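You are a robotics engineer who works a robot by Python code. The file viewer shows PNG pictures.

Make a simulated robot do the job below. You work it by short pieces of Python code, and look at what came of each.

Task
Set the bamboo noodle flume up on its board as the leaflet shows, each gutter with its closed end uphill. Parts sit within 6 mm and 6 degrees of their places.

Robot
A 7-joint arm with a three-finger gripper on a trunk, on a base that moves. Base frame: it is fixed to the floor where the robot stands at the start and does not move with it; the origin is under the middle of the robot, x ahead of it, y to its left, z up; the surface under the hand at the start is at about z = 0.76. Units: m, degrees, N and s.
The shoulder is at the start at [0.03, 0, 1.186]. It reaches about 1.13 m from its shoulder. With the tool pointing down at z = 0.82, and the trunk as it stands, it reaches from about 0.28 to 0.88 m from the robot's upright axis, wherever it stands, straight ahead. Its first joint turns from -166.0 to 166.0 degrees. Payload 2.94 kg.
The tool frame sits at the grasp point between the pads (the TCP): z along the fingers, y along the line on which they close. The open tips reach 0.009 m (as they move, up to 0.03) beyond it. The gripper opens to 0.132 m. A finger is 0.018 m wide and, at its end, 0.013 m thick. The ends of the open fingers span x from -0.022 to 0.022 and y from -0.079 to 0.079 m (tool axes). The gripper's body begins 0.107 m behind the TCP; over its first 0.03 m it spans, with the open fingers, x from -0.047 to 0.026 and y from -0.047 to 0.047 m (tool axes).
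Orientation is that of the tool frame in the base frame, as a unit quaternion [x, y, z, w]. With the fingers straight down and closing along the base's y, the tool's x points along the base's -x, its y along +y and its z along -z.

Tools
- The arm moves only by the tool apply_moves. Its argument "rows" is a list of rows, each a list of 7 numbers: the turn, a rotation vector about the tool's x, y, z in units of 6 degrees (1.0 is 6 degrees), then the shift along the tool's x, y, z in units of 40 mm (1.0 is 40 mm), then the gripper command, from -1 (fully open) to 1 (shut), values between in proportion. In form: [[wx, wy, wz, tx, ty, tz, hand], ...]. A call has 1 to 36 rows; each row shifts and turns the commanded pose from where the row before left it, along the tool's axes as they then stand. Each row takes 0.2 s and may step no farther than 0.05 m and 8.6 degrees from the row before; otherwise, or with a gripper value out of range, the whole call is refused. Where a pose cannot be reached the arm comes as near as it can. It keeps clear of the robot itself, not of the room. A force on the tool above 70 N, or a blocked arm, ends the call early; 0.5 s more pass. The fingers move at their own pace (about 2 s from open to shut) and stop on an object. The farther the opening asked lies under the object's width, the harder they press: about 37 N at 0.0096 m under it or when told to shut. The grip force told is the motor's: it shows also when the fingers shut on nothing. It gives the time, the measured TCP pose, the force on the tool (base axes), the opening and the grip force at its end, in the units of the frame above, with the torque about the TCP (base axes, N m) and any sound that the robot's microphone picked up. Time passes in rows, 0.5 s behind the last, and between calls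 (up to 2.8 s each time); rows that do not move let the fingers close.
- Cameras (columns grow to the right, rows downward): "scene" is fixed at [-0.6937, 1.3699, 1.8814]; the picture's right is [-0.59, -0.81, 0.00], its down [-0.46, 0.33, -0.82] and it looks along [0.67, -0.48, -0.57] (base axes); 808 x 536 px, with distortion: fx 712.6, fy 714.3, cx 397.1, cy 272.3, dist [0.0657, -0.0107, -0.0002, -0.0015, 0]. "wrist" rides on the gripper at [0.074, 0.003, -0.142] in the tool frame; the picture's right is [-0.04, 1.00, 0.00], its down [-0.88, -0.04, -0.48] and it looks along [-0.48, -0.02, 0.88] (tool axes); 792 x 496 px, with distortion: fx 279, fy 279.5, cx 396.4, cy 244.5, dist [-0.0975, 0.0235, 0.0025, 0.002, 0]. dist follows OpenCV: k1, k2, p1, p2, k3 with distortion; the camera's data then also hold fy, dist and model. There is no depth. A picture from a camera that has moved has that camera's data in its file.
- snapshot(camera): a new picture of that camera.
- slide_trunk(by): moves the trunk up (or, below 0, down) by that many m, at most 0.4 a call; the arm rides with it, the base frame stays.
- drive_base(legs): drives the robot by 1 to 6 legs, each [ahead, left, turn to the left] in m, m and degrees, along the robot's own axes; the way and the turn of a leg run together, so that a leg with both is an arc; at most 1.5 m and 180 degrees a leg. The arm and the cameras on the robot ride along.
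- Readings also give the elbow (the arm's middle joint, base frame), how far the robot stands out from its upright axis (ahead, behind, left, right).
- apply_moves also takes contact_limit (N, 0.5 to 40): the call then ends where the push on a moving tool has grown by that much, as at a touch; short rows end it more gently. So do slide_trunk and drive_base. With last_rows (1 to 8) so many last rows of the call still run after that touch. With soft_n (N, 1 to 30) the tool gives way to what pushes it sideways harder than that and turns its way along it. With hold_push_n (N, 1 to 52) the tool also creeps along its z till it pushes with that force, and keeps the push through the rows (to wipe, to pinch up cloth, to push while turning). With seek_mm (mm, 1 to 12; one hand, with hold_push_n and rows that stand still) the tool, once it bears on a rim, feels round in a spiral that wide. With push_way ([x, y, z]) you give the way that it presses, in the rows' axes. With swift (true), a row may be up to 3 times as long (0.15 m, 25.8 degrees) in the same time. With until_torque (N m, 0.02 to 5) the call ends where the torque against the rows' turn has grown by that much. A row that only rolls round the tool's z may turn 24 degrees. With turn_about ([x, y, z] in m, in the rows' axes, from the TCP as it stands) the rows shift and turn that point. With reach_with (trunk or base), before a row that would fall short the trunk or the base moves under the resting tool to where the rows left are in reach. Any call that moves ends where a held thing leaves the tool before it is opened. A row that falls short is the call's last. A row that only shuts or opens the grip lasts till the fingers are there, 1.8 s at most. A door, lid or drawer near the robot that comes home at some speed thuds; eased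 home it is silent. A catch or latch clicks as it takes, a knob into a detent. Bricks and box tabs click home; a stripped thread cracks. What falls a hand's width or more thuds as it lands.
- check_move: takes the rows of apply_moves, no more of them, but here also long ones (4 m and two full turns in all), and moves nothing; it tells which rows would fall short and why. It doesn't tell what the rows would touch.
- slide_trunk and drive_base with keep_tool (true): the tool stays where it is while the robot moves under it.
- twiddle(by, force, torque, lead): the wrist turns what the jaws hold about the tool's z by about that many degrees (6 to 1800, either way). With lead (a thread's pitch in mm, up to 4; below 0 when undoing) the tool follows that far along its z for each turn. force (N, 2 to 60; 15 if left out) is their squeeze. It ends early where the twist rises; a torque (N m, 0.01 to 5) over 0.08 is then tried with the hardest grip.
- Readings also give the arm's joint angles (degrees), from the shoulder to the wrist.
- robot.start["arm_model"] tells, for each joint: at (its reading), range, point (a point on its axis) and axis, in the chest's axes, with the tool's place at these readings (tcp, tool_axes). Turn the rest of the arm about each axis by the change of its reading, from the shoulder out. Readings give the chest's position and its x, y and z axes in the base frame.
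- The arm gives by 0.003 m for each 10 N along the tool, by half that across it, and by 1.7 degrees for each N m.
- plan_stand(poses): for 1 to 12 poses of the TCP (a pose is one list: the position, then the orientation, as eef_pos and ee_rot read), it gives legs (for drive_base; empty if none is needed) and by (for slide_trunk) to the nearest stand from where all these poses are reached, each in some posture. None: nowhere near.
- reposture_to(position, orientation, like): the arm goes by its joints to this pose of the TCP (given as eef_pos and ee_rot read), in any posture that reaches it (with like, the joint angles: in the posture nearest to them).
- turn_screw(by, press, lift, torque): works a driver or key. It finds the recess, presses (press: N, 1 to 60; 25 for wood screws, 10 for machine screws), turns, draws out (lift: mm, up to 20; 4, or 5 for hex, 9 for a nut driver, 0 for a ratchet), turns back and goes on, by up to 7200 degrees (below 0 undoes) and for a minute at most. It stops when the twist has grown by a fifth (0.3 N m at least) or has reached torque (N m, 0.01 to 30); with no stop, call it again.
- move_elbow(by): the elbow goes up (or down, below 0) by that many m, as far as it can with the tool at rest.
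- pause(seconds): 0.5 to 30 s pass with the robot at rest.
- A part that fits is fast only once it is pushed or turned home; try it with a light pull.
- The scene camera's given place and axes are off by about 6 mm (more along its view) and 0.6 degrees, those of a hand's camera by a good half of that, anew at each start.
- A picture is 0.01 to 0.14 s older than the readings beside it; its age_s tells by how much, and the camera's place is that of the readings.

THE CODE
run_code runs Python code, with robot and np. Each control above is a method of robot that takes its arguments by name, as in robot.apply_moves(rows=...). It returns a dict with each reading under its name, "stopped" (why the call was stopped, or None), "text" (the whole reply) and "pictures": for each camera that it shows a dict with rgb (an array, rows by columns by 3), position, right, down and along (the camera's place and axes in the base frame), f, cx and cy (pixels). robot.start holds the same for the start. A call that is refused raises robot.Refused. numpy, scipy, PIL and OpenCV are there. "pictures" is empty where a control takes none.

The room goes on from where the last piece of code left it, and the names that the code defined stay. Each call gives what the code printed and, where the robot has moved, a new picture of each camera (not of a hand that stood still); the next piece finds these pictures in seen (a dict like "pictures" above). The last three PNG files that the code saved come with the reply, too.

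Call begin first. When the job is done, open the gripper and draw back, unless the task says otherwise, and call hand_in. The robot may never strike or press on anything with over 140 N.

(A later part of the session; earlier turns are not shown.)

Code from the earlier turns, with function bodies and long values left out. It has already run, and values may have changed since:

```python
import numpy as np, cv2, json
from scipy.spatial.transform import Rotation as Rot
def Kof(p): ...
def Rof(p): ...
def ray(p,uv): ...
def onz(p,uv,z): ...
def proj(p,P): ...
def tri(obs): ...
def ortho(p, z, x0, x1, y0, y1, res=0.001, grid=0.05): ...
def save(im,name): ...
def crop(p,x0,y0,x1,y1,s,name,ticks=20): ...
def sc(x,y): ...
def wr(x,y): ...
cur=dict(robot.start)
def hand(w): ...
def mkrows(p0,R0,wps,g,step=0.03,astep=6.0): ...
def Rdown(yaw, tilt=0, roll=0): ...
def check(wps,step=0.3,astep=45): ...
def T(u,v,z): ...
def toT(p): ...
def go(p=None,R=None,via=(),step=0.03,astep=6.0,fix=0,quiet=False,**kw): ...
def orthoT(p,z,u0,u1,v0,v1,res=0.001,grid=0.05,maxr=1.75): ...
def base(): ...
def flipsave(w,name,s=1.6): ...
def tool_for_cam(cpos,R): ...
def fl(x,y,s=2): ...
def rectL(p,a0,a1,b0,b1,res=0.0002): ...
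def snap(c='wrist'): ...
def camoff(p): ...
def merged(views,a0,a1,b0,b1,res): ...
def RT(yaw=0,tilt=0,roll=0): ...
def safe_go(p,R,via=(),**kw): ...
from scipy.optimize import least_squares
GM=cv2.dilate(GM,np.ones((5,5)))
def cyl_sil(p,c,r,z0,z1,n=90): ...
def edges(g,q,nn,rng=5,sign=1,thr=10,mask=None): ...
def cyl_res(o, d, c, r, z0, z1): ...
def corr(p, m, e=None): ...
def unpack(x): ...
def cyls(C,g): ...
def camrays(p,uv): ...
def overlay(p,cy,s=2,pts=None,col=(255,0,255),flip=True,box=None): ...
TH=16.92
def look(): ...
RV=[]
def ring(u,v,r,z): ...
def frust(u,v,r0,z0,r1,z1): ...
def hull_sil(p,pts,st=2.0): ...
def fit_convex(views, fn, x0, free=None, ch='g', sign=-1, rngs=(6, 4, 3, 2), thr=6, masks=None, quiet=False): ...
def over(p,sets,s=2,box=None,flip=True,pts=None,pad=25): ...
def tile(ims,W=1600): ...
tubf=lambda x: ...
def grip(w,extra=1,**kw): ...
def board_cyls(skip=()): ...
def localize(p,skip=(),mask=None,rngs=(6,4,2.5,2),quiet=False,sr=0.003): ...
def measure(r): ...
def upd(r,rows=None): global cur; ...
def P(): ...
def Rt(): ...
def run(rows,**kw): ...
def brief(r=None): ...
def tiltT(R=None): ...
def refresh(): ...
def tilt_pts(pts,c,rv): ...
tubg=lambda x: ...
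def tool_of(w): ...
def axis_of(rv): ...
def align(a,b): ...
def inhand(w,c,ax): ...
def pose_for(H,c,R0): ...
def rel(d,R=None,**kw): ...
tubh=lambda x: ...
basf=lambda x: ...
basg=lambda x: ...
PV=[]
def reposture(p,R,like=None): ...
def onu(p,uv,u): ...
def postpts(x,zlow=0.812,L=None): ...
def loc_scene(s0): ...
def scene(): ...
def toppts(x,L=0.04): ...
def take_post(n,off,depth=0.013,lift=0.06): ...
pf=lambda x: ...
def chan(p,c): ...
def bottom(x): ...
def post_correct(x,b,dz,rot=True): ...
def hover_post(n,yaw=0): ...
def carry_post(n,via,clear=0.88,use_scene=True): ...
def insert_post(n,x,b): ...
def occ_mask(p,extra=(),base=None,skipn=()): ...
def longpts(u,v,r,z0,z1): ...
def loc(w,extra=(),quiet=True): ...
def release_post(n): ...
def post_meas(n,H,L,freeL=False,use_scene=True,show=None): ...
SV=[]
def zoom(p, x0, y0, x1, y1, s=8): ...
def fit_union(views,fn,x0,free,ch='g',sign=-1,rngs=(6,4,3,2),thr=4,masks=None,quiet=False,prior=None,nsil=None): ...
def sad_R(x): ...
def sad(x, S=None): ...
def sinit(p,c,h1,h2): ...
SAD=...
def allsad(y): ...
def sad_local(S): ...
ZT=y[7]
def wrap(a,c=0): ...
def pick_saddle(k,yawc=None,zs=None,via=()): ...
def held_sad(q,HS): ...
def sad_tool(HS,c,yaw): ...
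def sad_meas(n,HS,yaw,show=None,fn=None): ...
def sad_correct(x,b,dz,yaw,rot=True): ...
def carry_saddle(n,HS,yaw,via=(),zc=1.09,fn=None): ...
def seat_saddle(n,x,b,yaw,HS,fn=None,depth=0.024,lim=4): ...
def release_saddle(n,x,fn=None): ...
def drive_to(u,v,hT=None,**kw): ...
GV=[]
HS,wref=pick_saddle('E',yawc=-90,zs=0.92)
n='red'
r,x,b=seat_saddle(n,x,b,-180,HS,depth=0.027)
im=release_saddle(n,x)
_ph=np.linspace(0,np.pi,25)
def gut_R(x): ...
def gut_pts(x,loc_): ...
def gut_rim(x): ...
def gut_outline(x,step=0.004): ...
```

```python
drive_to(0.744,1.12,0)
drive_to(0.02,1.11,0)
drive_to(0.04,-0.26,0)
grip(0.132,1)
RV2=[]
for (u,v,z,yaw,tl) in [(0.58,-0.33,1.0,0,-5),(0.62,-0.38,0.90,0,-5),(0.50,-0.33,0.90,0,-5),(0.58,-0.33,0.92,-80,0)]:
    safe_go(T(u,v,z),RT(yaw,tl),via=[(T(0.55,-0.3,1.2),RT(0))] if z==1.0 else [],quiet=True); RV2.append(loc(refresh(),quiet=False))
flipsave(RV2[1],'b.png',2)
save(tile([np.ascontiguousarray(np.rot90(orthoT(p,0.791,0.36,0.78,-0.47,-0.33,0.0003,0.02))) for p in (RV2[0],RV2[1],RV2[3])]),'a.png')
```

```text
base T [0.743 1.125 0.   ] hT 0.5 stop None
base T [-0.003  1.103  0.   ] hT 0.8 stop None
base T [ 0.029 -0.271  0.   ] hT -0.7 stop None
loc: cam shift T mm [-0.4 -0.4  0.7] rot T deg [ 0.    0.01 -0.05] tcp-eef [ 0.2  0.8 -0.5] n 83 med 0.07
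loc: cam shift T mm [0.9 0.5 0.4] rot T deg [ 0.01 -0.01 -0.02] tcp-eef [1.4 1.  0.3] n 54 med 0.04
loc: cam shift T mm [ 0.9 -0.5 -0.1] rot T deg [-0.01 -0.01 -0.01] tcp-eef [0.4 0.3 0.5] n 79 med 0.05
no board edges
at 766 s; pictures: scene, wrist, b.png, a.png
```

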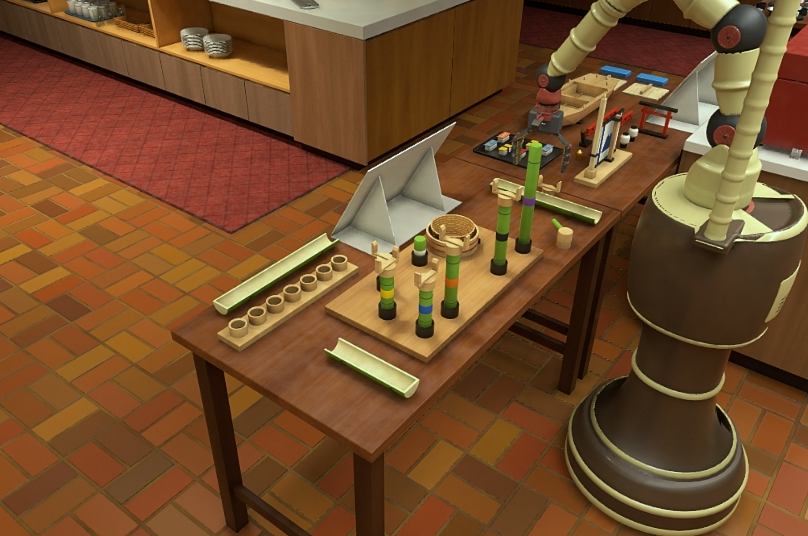

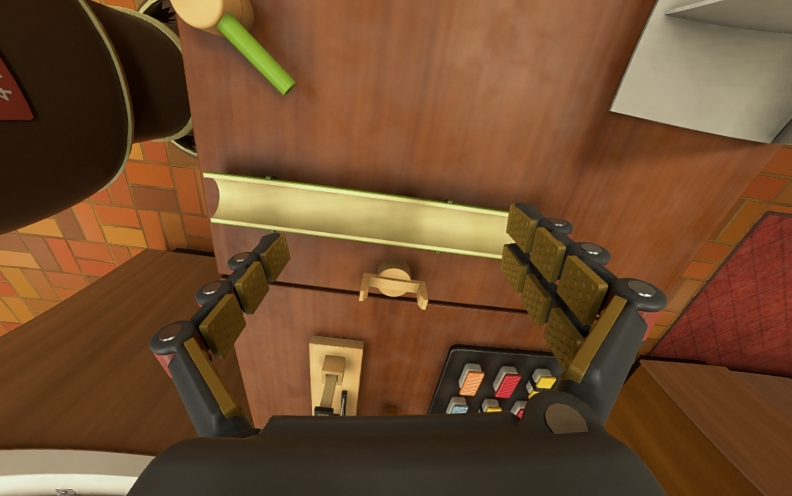

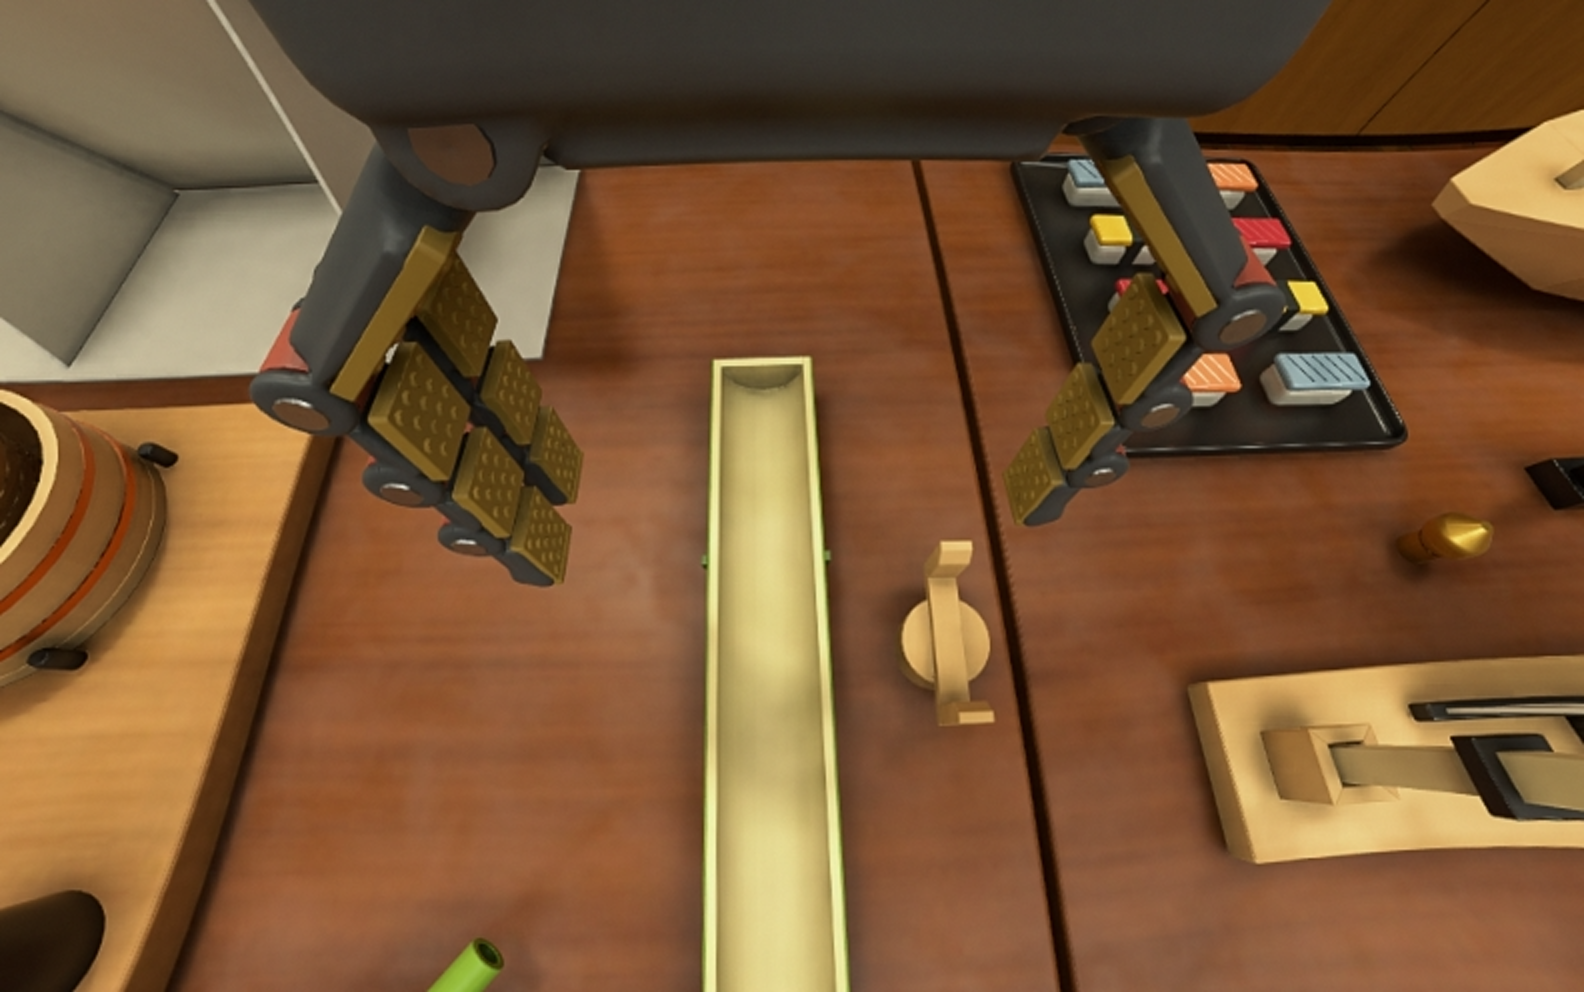

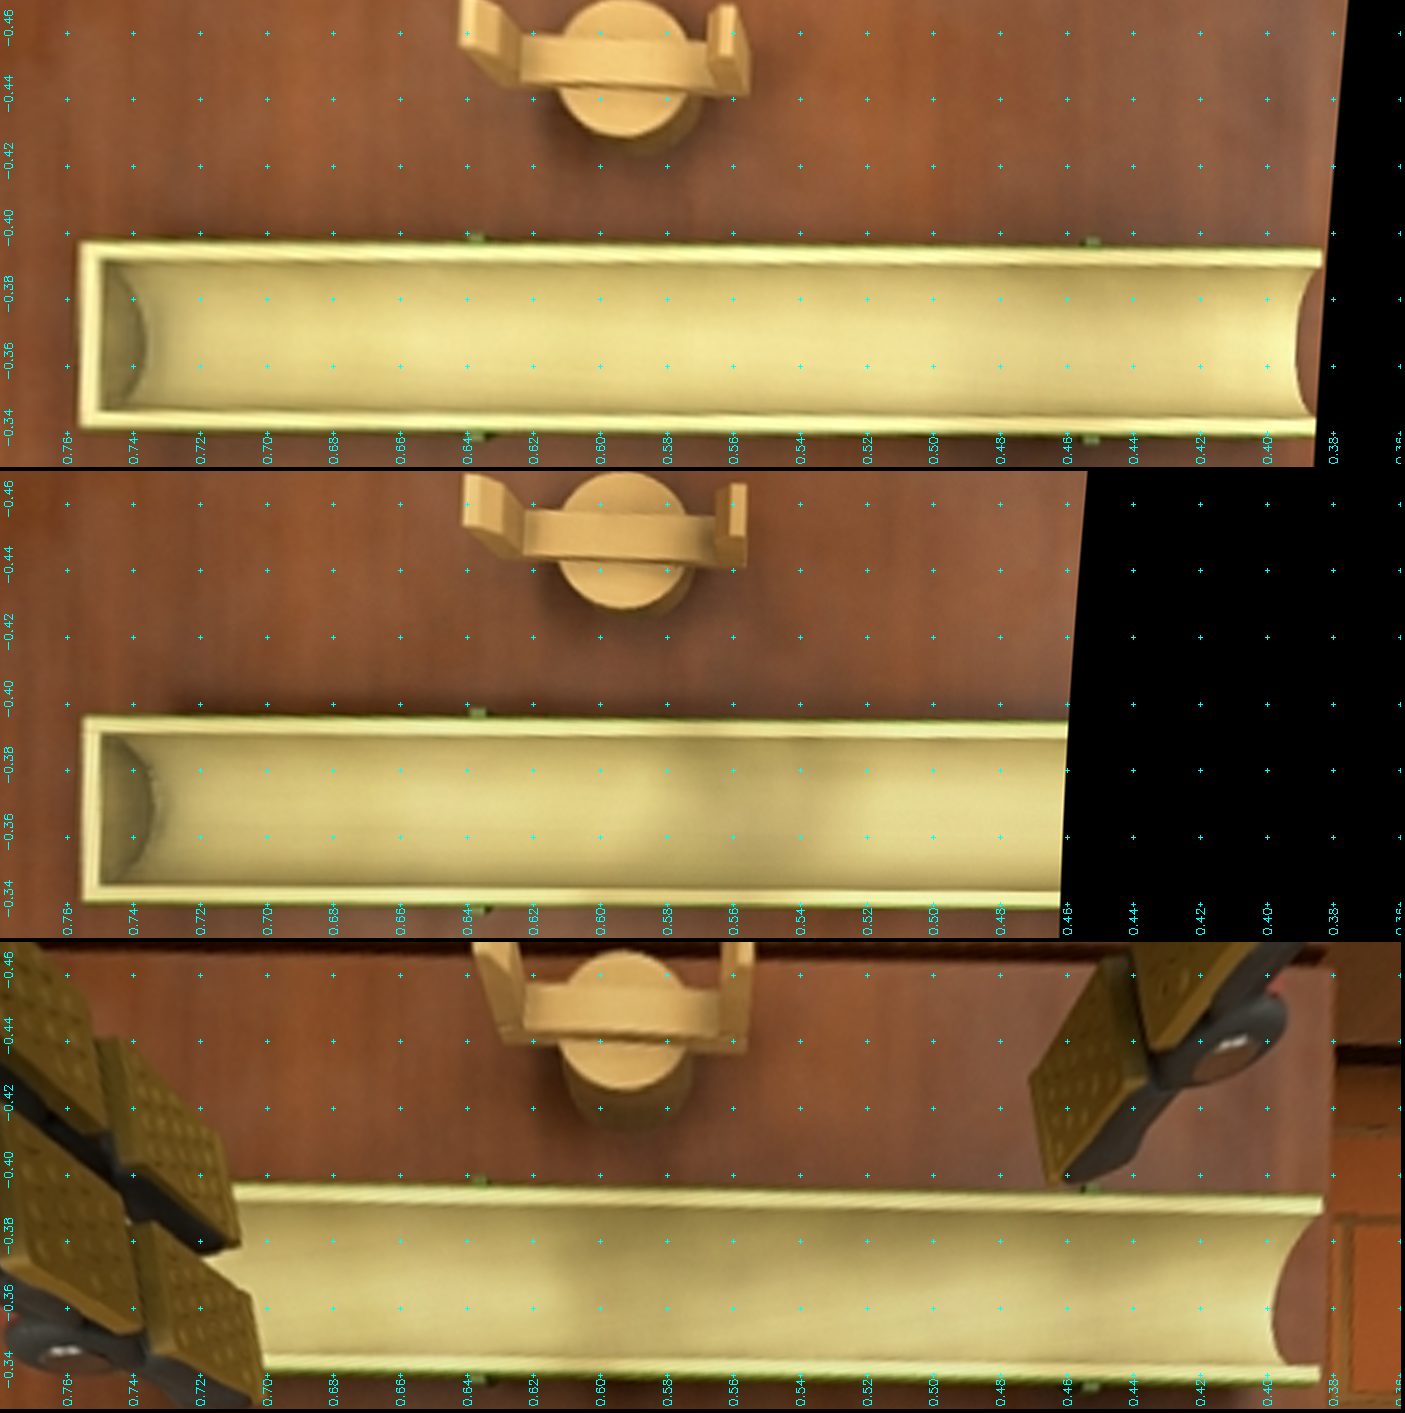

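```python
SAD['F']=fit_union(RV2,sad,[0.594,-0.451,ZT,-0.03,0,0],[0,1,3],rngs=(6,4,3,2))
safe_go(T(0.60,-0.40,1.0),RT(0),quiet=True)
drive_to(0.04,-0.05,keep_tool=True); brief()
import inspect
def pick_saddle(k,yawc=None,zs=None,via=(),opening=0.054):
    x=SAD[k].copy(); x[2]=ZT
    yaw=wrap(np.degrees(x[3]),-30 if yawc is None else yawc); x[3]=np.radians(yaw)
    grip(opening,0)
    safe_go(T(x[0],x[1],ZT+0.10),RT(yaw),via=list(via)+[(T(x[0],x[1],zs),RT(yaw))],quiet=True,fix=1)
    w=refresh()
    mk=np.zeros((496,792),np.uint8); mk[:,:356]=1; mk[:,434:]=1
    x=fit_union([w],sad,x,[0,1,3],rngs=(6,4,3,2),masks=[mk])
    tp,tR=tool_of(w); off=T(x[0],x[1],0)-tp; off[2]=0; dy=np.degrees(x[3])-yaw
    print('offset',np.round(toT(off)*1000,1),'dyaw %.1f'%dy)
    assert np.linalg.norm(off)<0.007 and abs(dy)<6 and fit_union.n>60 and fit_union.med<0.5
    yaw+=dy; SAD[k]=x
    go(P()+off+[0,0,-0.02],RT(yaw),step=0.01,quiet=True)
    r=go(np.r_[P()[:2],ZT+0.0345],RT(yaw),step=0.005,contact_limit=2.5,quiet=True); assert not r['stopped']
    grip(0.034,3); brief()
    w0=refresh(); dz=ZT-P()[2]
    r=rel([0,0,0.02],step=0.005,quiet=True)
    w=refresh(); tp,tR=tool_of(w); t=toT(tp)
    mk=np.zeros((496,792),np.uint8); mk[188:,:362]=1; mk[188:,432:]=1
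    x=fit_union([w],sad,[t[0],t[1],t[2]+dz,np.radians(yaw),0,0],[0,1,3],rngs=(4,3,2,1.5),masks=[mk])
    HS=(tR.inv().apply(T(*x[:3])-tp),tR.inv()*sad_R(x))
    print('inhand mm',np.round(HS[0]*1000,1))
    return HS,w
HS,wref=pick_saddle('F',yawc=0,zs=0.93)
n='white'
x,b=carry_saddle(n,HS,0,via=[(0.67,-0.25),(0.67,0.0)],zc=0.96)
```

```text
[ 0.594  -0.4518  0.761  -0.0501  0.      0.    ] n 603 med px 0.45
base T [ 0.038 -0.051  0.   ] hT -0.6 stop None
T [ 0.5992 -0.4027  1.0005] F [ 0.3  0.2 -0.3] tq [ 0.01  0.01 -0.01] w 0.1315 gf 0.0 J [32.9, 22.6, 27.8, 79.3, 0.3, 50.0, -34.0]
[ 0.5938 -0.453   0.761  -0.0359  0.      0.    ] n 228 med px 0.12
offset [-0.7 -1.   0. ] dyaw 0.8
T [ 0.5937 -0.4531  0.7951] F [ 0.1 -0.  -0.2] tq [-0.02  0.02  0.  ] w 0.0409 gf 20.7 J [36.8, 41.5, 32.4, 69.7, 0.0, 35.8, -35.0]
[ 0.5936 -0.4512  0.7818 -0.0377  0.      0.    ] n 244 med px 0.12
inhand mm [ 0.5  0.6 34.3]
cap-socket mm [-1.   1.6 15.5] yaw err 0.41 tilt [0.32 0.02] post seen-socket [0. 0.]
cap-socket mm [-0.8 -0.8  9.4] yaw err -0.14 tilt [-0.15 -0.32] post seen-socket [0. 0.]
cap-socket mm [-0.3  0.4  5.9] yaw err -0.13 tilt [-0.2  -0.22] post seen-socket [0. 0.]
at 795 s; pictures: scene, wrist, c.png
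```

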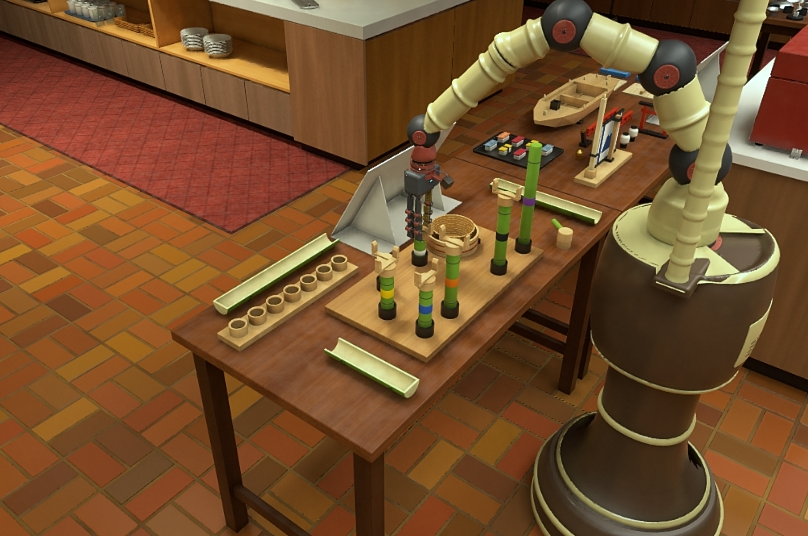

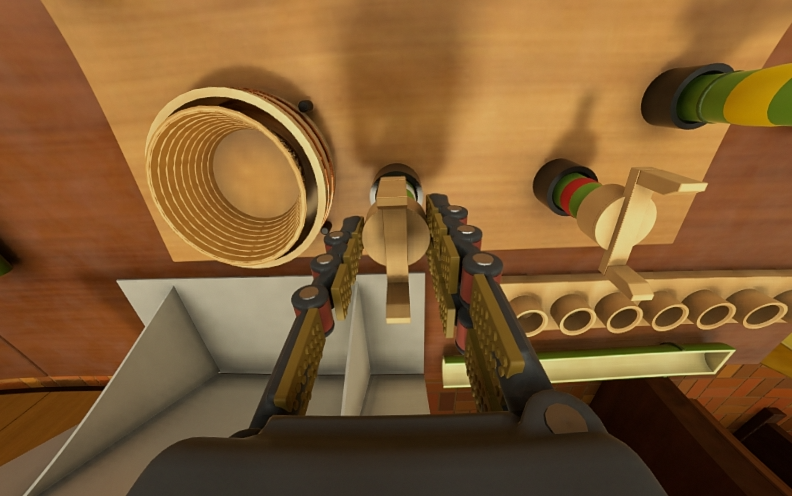

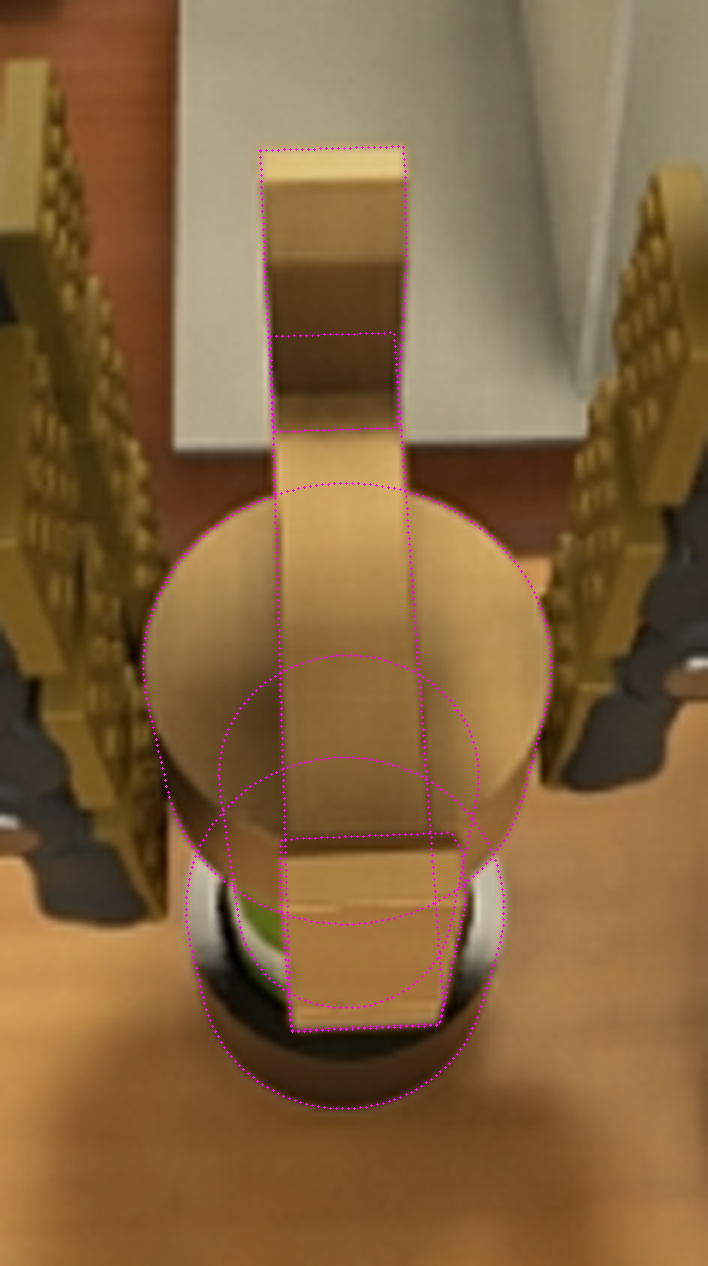

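```python
r,x,b=seat_saddle(n,x,b,0,HS,depth=0.027); assert r['stopped'] and b[2]<-0.017
im=release_saddle(n,x); save(im,'b.png')
def gut_samples(L,R,ends=(True,False)):
    s=np.arange(-L/2+0.003,L/2-0.002,0.003); t=np.arange(-R+0.003,R-0.002,0.0015)
    pts=[[a,sg*R,0] for sg in (-1,1) for a in s]; nr=[[0,sg,0] for sg in (-1,1) for a in s]; tg=[[1,0,0]]*len(pts)
    if ends[0]: pts+=[[-L/2,b,0] for b in t]; nr+=[[-1,0,0]]*len(t); tg=tg+[[0,1,0]]*len(t)
    return np.array(pts,float),np.array(nr,float),np.array(tg,float)
def infov(p,Pw):
    c=(Pw-p['position'])@Rof(p).T
    return (c[:,2]>0.03)&(np.hypot(c[:,0],c[:,1])<1.9*c[:,2])
def fit_gut(views,x0,free,rngs=(6,4,3,2,1.5),masks=None,ch='r',quiet=False,prior=None,thr=6):
    x=np.array(x0,float); free=list(free); L0,R0=x[6],x[7]
    lp,ln,lt=gut_samples(L0,R0)
    def W(x): return gut_pts(x,lp*np.array([x[6]/L0,x[7]/R0,1]))
    for rng in rngs:
        obs=[];Pw=W(x);Rg=gut_R(x)
        for k,p in enumerate(views):
            ok=np.nonzero(infov(p,Pw))[0]
            if len(ok)==0: continue
            q=proj(p,Pw[ok]); t=proj(p,Pw[ok]+0.001*Rg.apply(lt[ok]))-q; o=proj(p,Pw[ok]+0.001*Rg.apply(ln[ok]))-q
            nn=np.c_[t[:,1],-t[:,0]]; nn/=np.linalg.norm(nn,axis=1,keepdims=True); nn*=np.sign((nn*o).sum(1))[:,None]
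            mk=(GM if p.get('w',0)>0.125 else None) if masks is None else masks[k]
            e,idx=edges(chan(p,ch),q,nn,rng=rng,sign=-1,thr=thr,mask=mk)
            if len(e): obs.append((k,ok[idx],e,nn[idx]))
        def f(y):
            xx=x.copy();xx[free]=y;Pw=W(xx)
            r=np.concatenate([((proj(views[k],Pw[i])-e)*n).sum(1) for k,i,e,n in obs])
            return r if prior is None else np.r_[r,prior(xx)]
        sol=least_squares(f,x[free],loss='cauchy',f_scale=0.6 if rng<4 else 1.5,x_scale=0.001,max_nfev=25); x[free]=sol.x
    fit_gut.n=len(sol.fun); fit_gut.med=np.median(np.abs(sol.fun)); fit_gut.nend=sum((ln[i,0]!=0).sum() for k,i,e,n in obs)
    if not quiet: print('gutter',np.round(x[:3],4),'ypr',np.round(np.degrees(x[3:6]),2),'R %.4f'%x[7],'n',fit_gut.n,'end',fit_gut.nend,'med %.2f'%fit_gut.med)
    return x
def gshow(p,x,ridges=(),s=2,box=None,extra=None,flip=True):
    pts=gut_outline(x,0.003)
    for a in ridges: pts=np.vstack([pts,gut_pts(x,[[-x[6]/2+a+d,sg*r_,0] for d in (-0.0025,0.0025) for sg in (-1,1) for r_ in (0.029,0.030,0.031)])])
    pts=pts[infov(p,pts)]
    return over(p,extra or [],s,box,pts=pts,flip=flip)
GUT={'low':np.array([0.5696,-0.3685,0.791,np.radians(179.6),0,0,0.372,0.028]),
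     'mid':np.array([0.5097,0.580,0.791,np.radians(-0.2),0,0,0.236,0.028]),
     'top':np.array([0.947,0.4293,0.791,np.radians(-90.3),0,0,0.421,0.028])}
RIDGE={'low':(0.119,0.303),'top':(0.0775,0.3465)}
GUT['low']=fit_gut(RV2,GUT['low'],[0,1,2,3,7])
GUT['top']=fit_gut(GV,GUT['top'],[0,1,2,3,7])
GUT['mid']=fit_gut([SV[0],SV[1],SV[3],SV[4],SV[5],SV[6]],GUT['mid'],[0,1,2,3,7])
g=GUT['low']; gp=gut_pts(g,[[-0.005,0,0]])[0]
safe_go(gp+[0,0,0.075],RT(np.degrees(g[3])-180),via=[(T(0.67,0.1,0.98),RT(0)),(T(0.67,-0.25,0.98),RT(0))],fix=1)
grip(0.08,1)
w=refresh(); save(gshow(w,g,RIDGE['low']),'a.png')
save(tile([np.ascontiguousarray(np.rot90(orthoT(p,0.791,0.37,0.65,0.53,0.63,0.0002,0.02))) for p in (SV[4],SV[5])]),'c.png')
```

```text
STOPPED stopped in row 21: the force on the tool changed by as much as was asked; the commanded pose now lies on the row's line, as far along as the tool got
T [0.6729 0.1622 0.8753] F [0.1 0.3 0.3] tq [ 0.05 -0.01 -0.03] w 0.0409 gf 20.3 J [-20.3, 31.6, 32.2, 76.1, -0.8, 39.5, 20.8]
   err mm 6.4 deg 0.11
went down mm 26.7; cap over top 20.8
cap-socket mm [ -0.2  -1.4 -20.5] yaw err -0.16 tilt [-0.19 -0.26] post seen-socket [0. 0.]
white after release: off socket mm [-0.2 -0.4] yaw -0.1 z 0.8415 med 0.29
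gutter [ 0.5689 -0.368   0.7922] ypr [179.67   0.     0.  ] R 0.0275 n 984 end 102 med 0.42
gutter [0.9477 0.4298 0.7944] ypr [-90.42   0.     0.  ] R 0.0271 n 951 end 34 med 0.24
gutter [0.5103 0.5801 0.7918] ypr [-0.16  0.    0.  ] R 0.0275 n 725 end 44 med 0.13
T [ 0.5739 -0.3676  0.8676] F [-0.3  0.2  0.1] tq [-0.04  0.02 -0.02] w 0.06 gf 0.1 J [31.5, 26.7, 35.6, 82.6, 0.1, 34.7, -31.7]
   err mm 0.5 deg 0.09
at 811 s; pictures: scene, wrist, b.png, a.png, c.png
```

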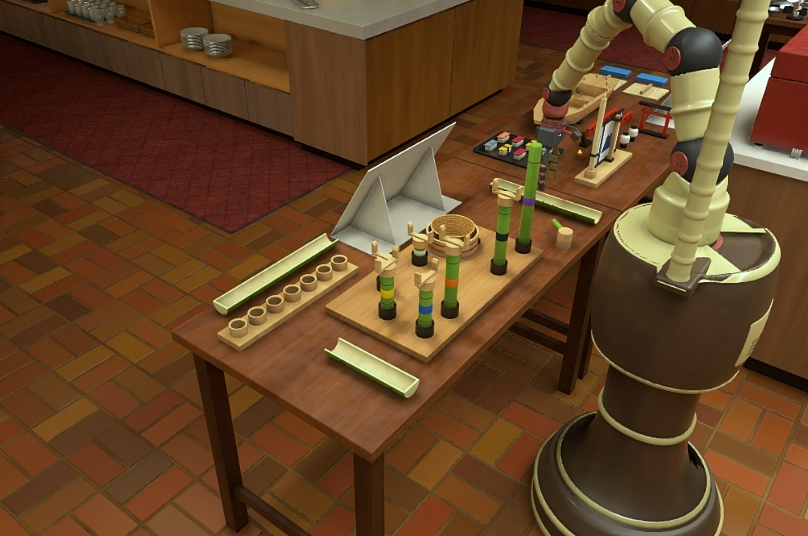

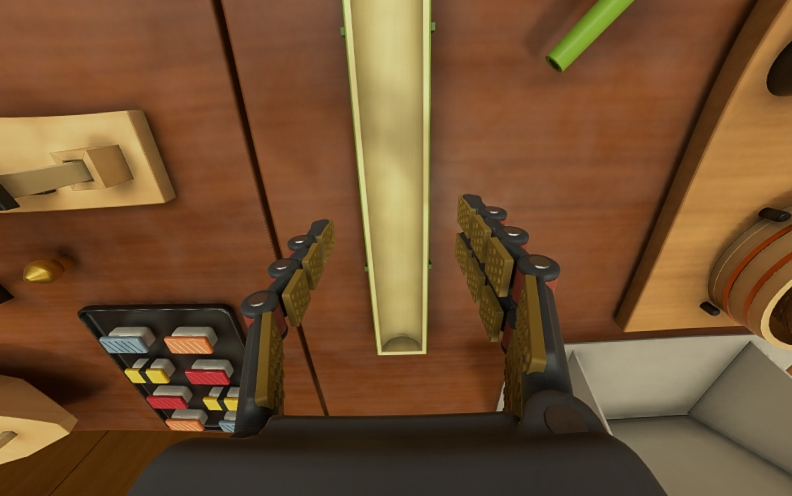

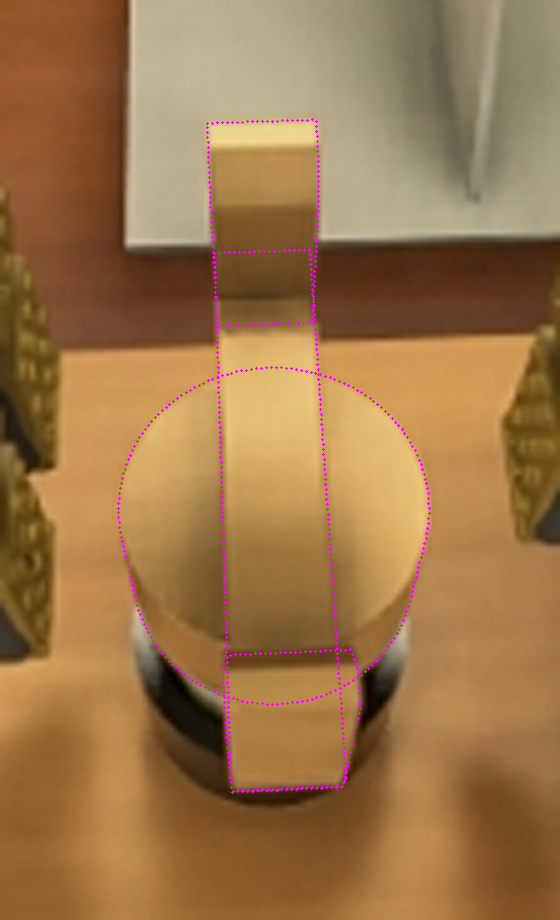

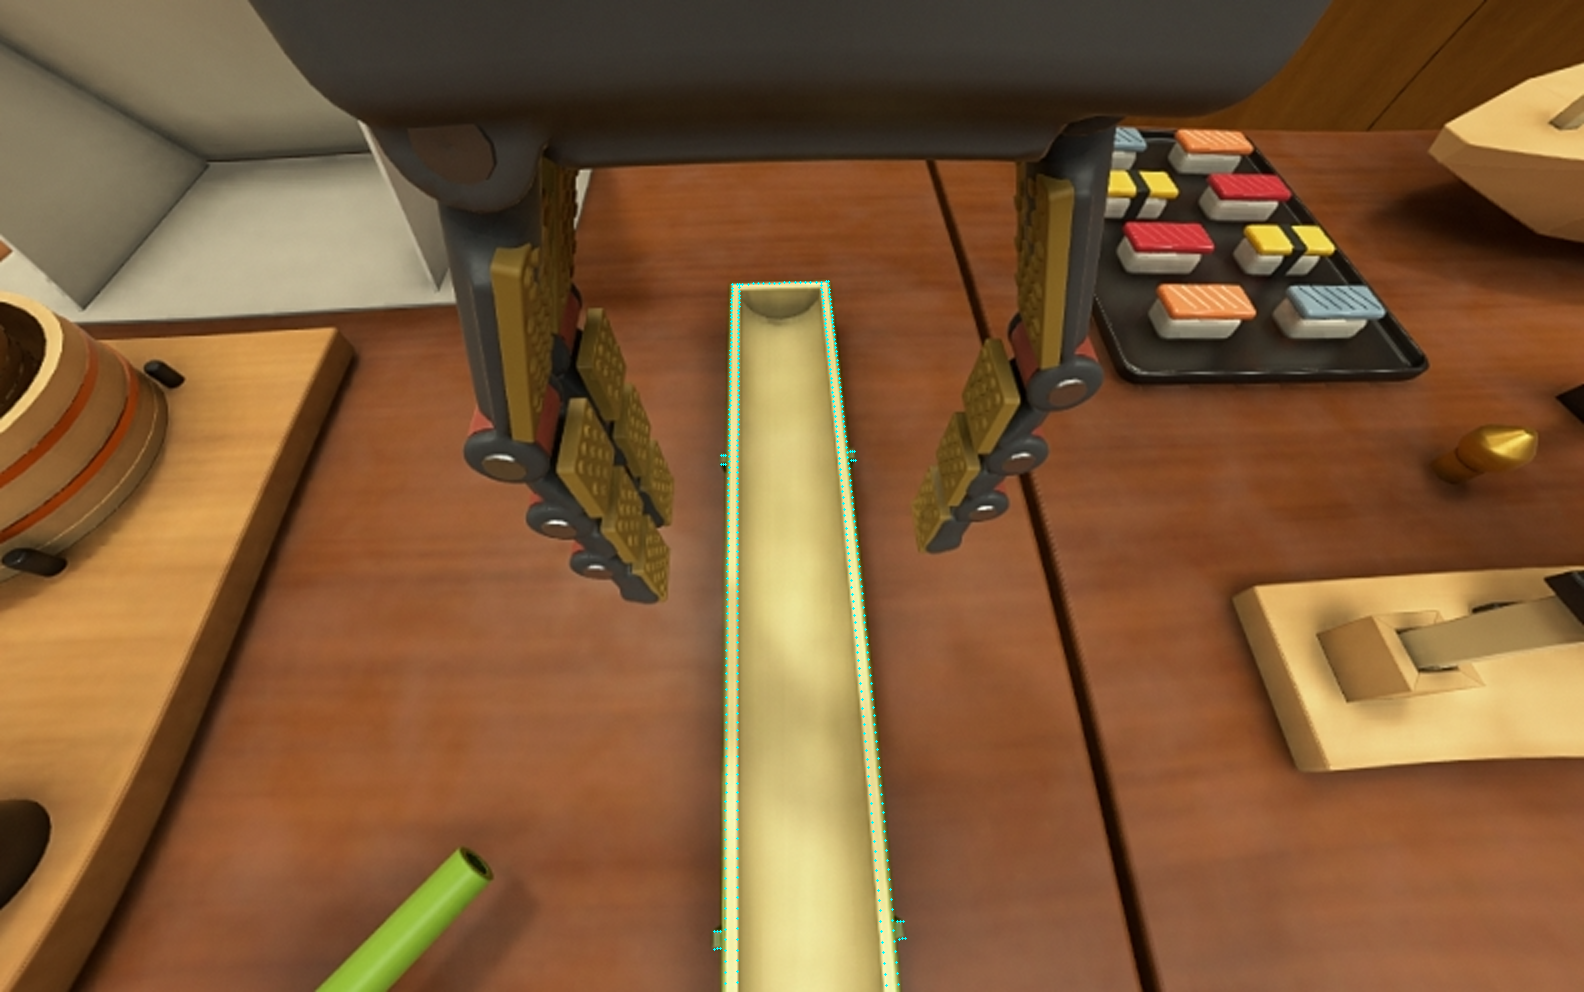

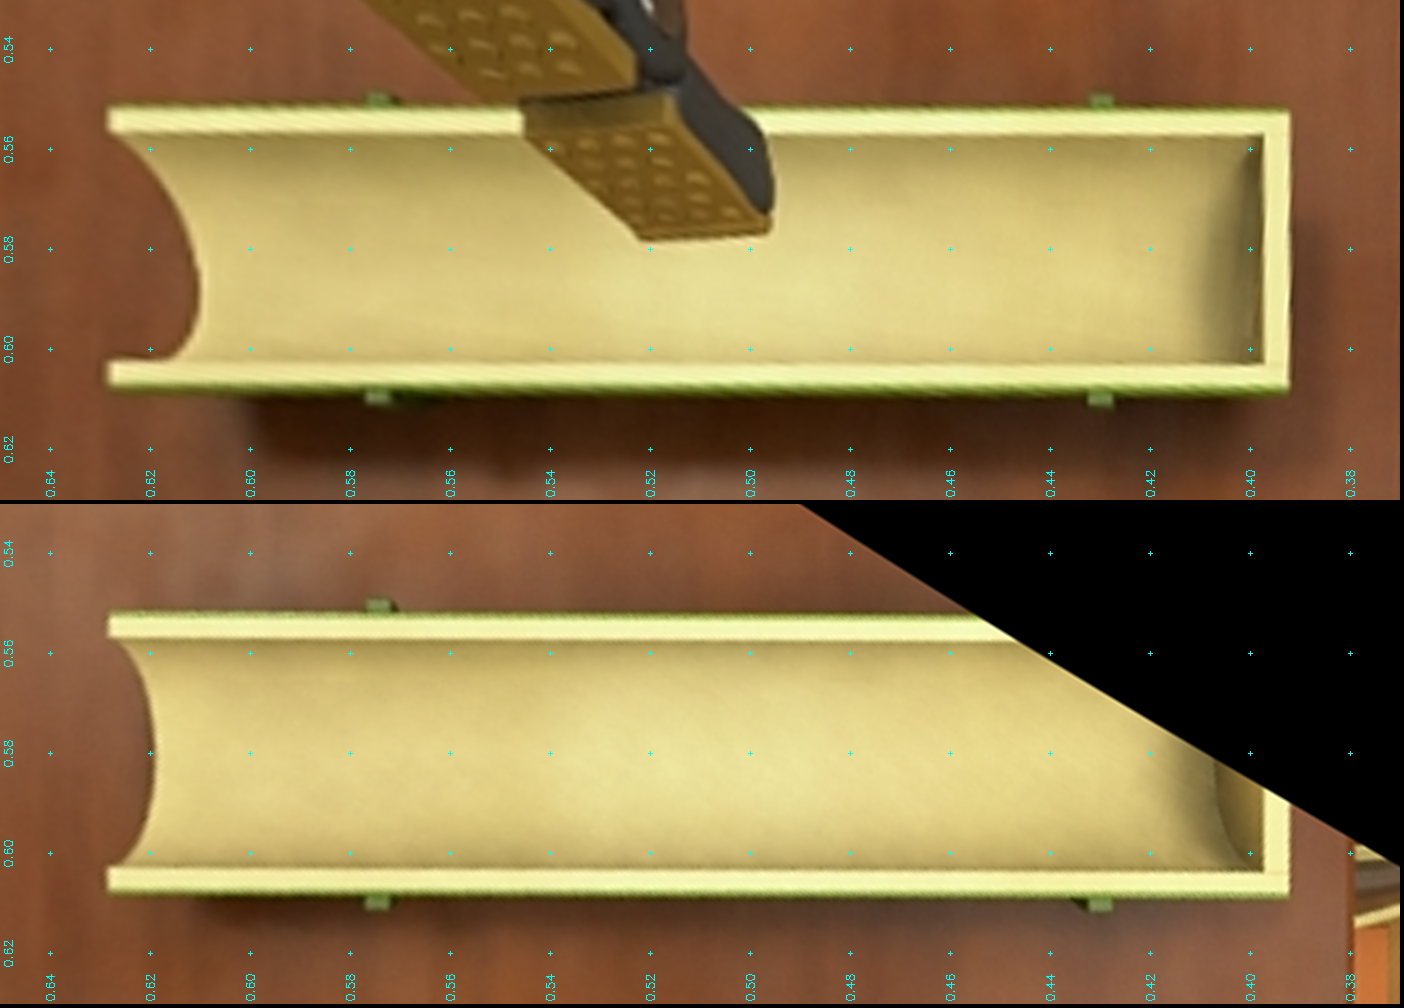

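```python
RIDGE['mid']=(0.038,0.1825); GUT['mid'][6]=0.2363
for k in GUT: GUT[k][2]=0.7918; GUT[k][7]=0.0275
BODY=np.zeros((496,792),np.uint8); BODY[408:]=1
def gmask(wd):
    m=BODY.copy()
    if wd>0.07: m[188:,:338]=1; m[188:,452:]=1
    else: m[186:345,:]=1
    return m
def pick_gutter(k,s_grip,flip=False):
    g=GUT[k]
    w=refresh(); g=fit_gut([w],g,[0,1,3],masks=[gmask(0.08)])
    assert fit_gut.n>100 and fit_gut.med<0.6
    tp,tR=tool_of(w); off=gut_pts(g,[[s_grip,0,0]])[0]-tp; off[2]=0
    yaw=np.degrees(g[3])-(0 if flip else 180); print('offset',np.round(toT(off)*1000,1),'yaw',yaw)
    assert np.linalg.norm(off)<0.007
    GUT[k]=g
    go(P()+off+[0,0,-0.015],RT(yaw),step=0.01,quiet=True)
    r=go(np.r_[P()[:2],g[2]+0.0155],RT(yaw),step=0.005,contact_limit=3,quiet=True); assert not r['stopped']
    w0=refresh(); g0=fit_gut([w0],g,[0,1,3],masks=[gmask(0.08)])
    grip(0.049,3); brief()
    w1=refresh(); dz=g[2]-P()[2]
    r=rel([0,0,0.03],step=0.005); 
    w=refresh(); tp,tR=tool_of(w); t0,R0=tool_of(w0)
    x=g0.copy(); x[:2]+=toT(tp-t0)[:2]; x[2]=tp[2]+dz
    x3=fit_gut([w],x,[0,1,3],masks=[gmask(0.056)],rngs=(5,3,2,1.5))
    x6=fit_gut([w],x3,[0,1,3,4,5],masks=[gmask(0.056)],rngs=(2,1.5))
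    x7=fit_gut([w],x6,[0,1,2,3,4,5],masks=[gmask(0.056)],rngs=(2,1.5))
    return w,x3,x6,x7,w1
w,x3,x6,x7,w1=pick_gutter('low',-0.005)
save(tile([gshow(w,x6,RIDGE['low'],3,[310,0,480,420]),gshow(w1,x6*0+GUT['low'],RIDGE['low'],3,[310,0,480,420])]),'a.png')
```

```text
gutter [ 0.5698 -0.3677  0.7918] ypr [179.63   0.     0.  ] R 0.0275 n 245 end 34 med 0.12
offset [ 1.3 -0.5  0. ] yaw -0.36747990859512925
gutter [ 0.8766 -0.3692  0.7918] ypr [179.69   0.     0.  ] R 0.0275 n 72 end 0 med 0.09
T [ 0.5743 -0.3682  0.8067] F [ 0.5  0.2 -0.4] tq [-0.01  0.04  0.01] w 0.0567 gf 21.9 J [31.4, 32.6, 37.2, 79.6, 0.1, 30.4, -31.7]
T [ 0.5744 -0.3687  0.8368] F [-0.6 -0.1 -1.2] tq [0.   0.01 0.02] w 0.0567 gf 21.7 J [31.5, 29.9, 36.4, 80.9, 0.1, 32.7, -31.8]
   err mm 0.8 deg 0.09
Traceback (most recent call last):
  File "code68", line 30, in <module>
    w,x3,x6,x7,w1=pick_gutter('low',-0.005)
                  ~~~~~~~~~~~^^^^^^^^^^^^^^
  File "code68", line 26, in pick_gutter
    x3=fit_gut([w],x,[0,1,3],masks=[gmask(0.056)],rngs=(5,3,2,1.5))
  File "code67", line 30, in fit_gut
    sol=least_squares(f,x[free],loss='cauchy',f_scale=0.6 if rng<4 else 1.5,x_scale=0.001,max_nfev=25); x[free]=sol.x
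  File "code67", line 28, in f
    r=np.concatenate([((proj(views[k],Pw[i])-e)*n).sum(1) for k,i,e,n in obs])
ValueError: need at least one array to concatenate
at 818 s; pictures: scene, wrist
```

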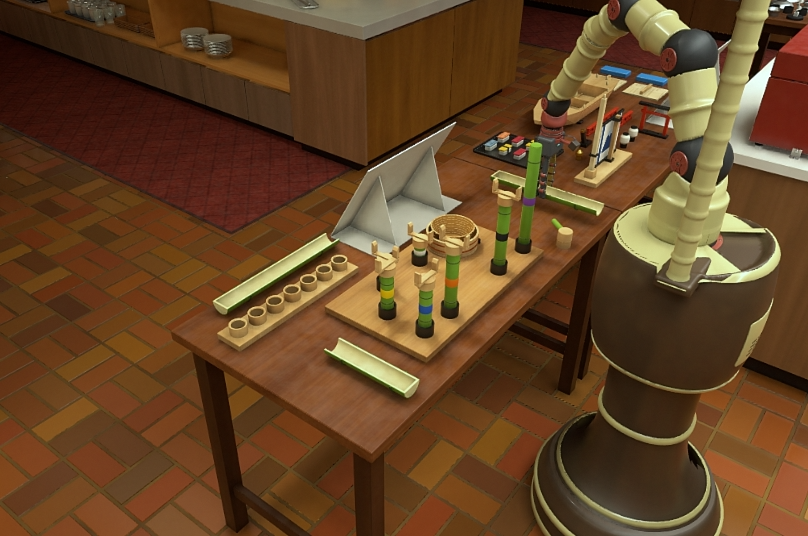

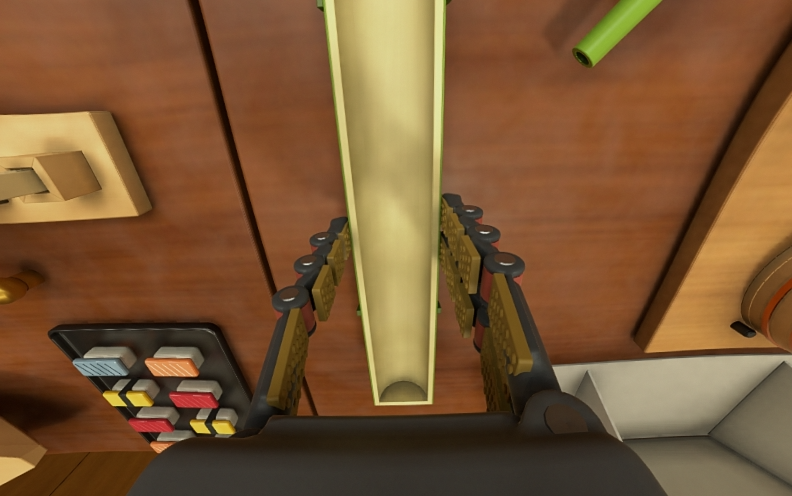

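```python
BODY=np.zeros((496,792),np.uint8); BODY[413:]=1
def gmask(wd):
    m=BODY.copy()
    if wd>0.07: m[188:,:338]=1; m[188:,452:]=1
    else: m[192:270,:]=1
    return m
def mkprior(x0,sig): 
    x0=np.array(x0); return lambda x:(x[:6]-x0[:6])/np.array(sig)
def inhand_gut(w,g,dzt):
    tp,tR=tool_of(w); x=g.copy(); x[2]=tp[2]+dzt
    x3=fit_gut([w],x,[0,1,3],masks=[gmask(0.056)],rngs=(4,3,2,1.5),prior=mkprior(x,[.01,.01,.01,.1,.1,.1]))
    x6=fit_gut([w],x3,[0,1,3,4,5],masks=[gmask(0.056)],rngs=(2,1.5),prior=mkprior(x3,[.005,.005,.01,.1,.02,.03]))
    x7=fit_gut([w],x6,[0,1,2,3,4,5],masks=[gmask(0.056)],rngs=(2,1.5),prior=mkprior(x3,[.005,.005,.003,.1,.02,.03]))
    return x3,x6,x7
w=refresh()
x3,x6,x7=inhand_gut(w,GUT['low'],0.7918-0.8067)
print(toT(tool_of(w)[0]))
save(tile([gshow(w,x3,RIDGE['low'],3,[310,0,480,420]),gshow(w,x6,RIDGE['low'],3,[310,0,480,420]),gshow(w,x7,RIDGE['low'],3,[310,0,480,420])]),'a.png')
```

```text
gutter [ 0.569  -0.3691  0.8217] ypr [179.55   0.     0.  ] R 0.0275 n 203 end 34 med 0.16
gutter [ 0.5707 -0.3691  0.8217] ypr [179.55  -0.32  -0.28] R 0.0275 n 204 end 34 med 0.15
gutter [ 0.5711 -0.3693  0.82  ] ypr [ 1.7965e+02  1.1000e-01 -1.7000e-01] R 0.0275 n 204 end 34 med 0.11
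[ 0.57503061 -0.36928056  0.83657121]
at 818 s; pictures: a.png
```

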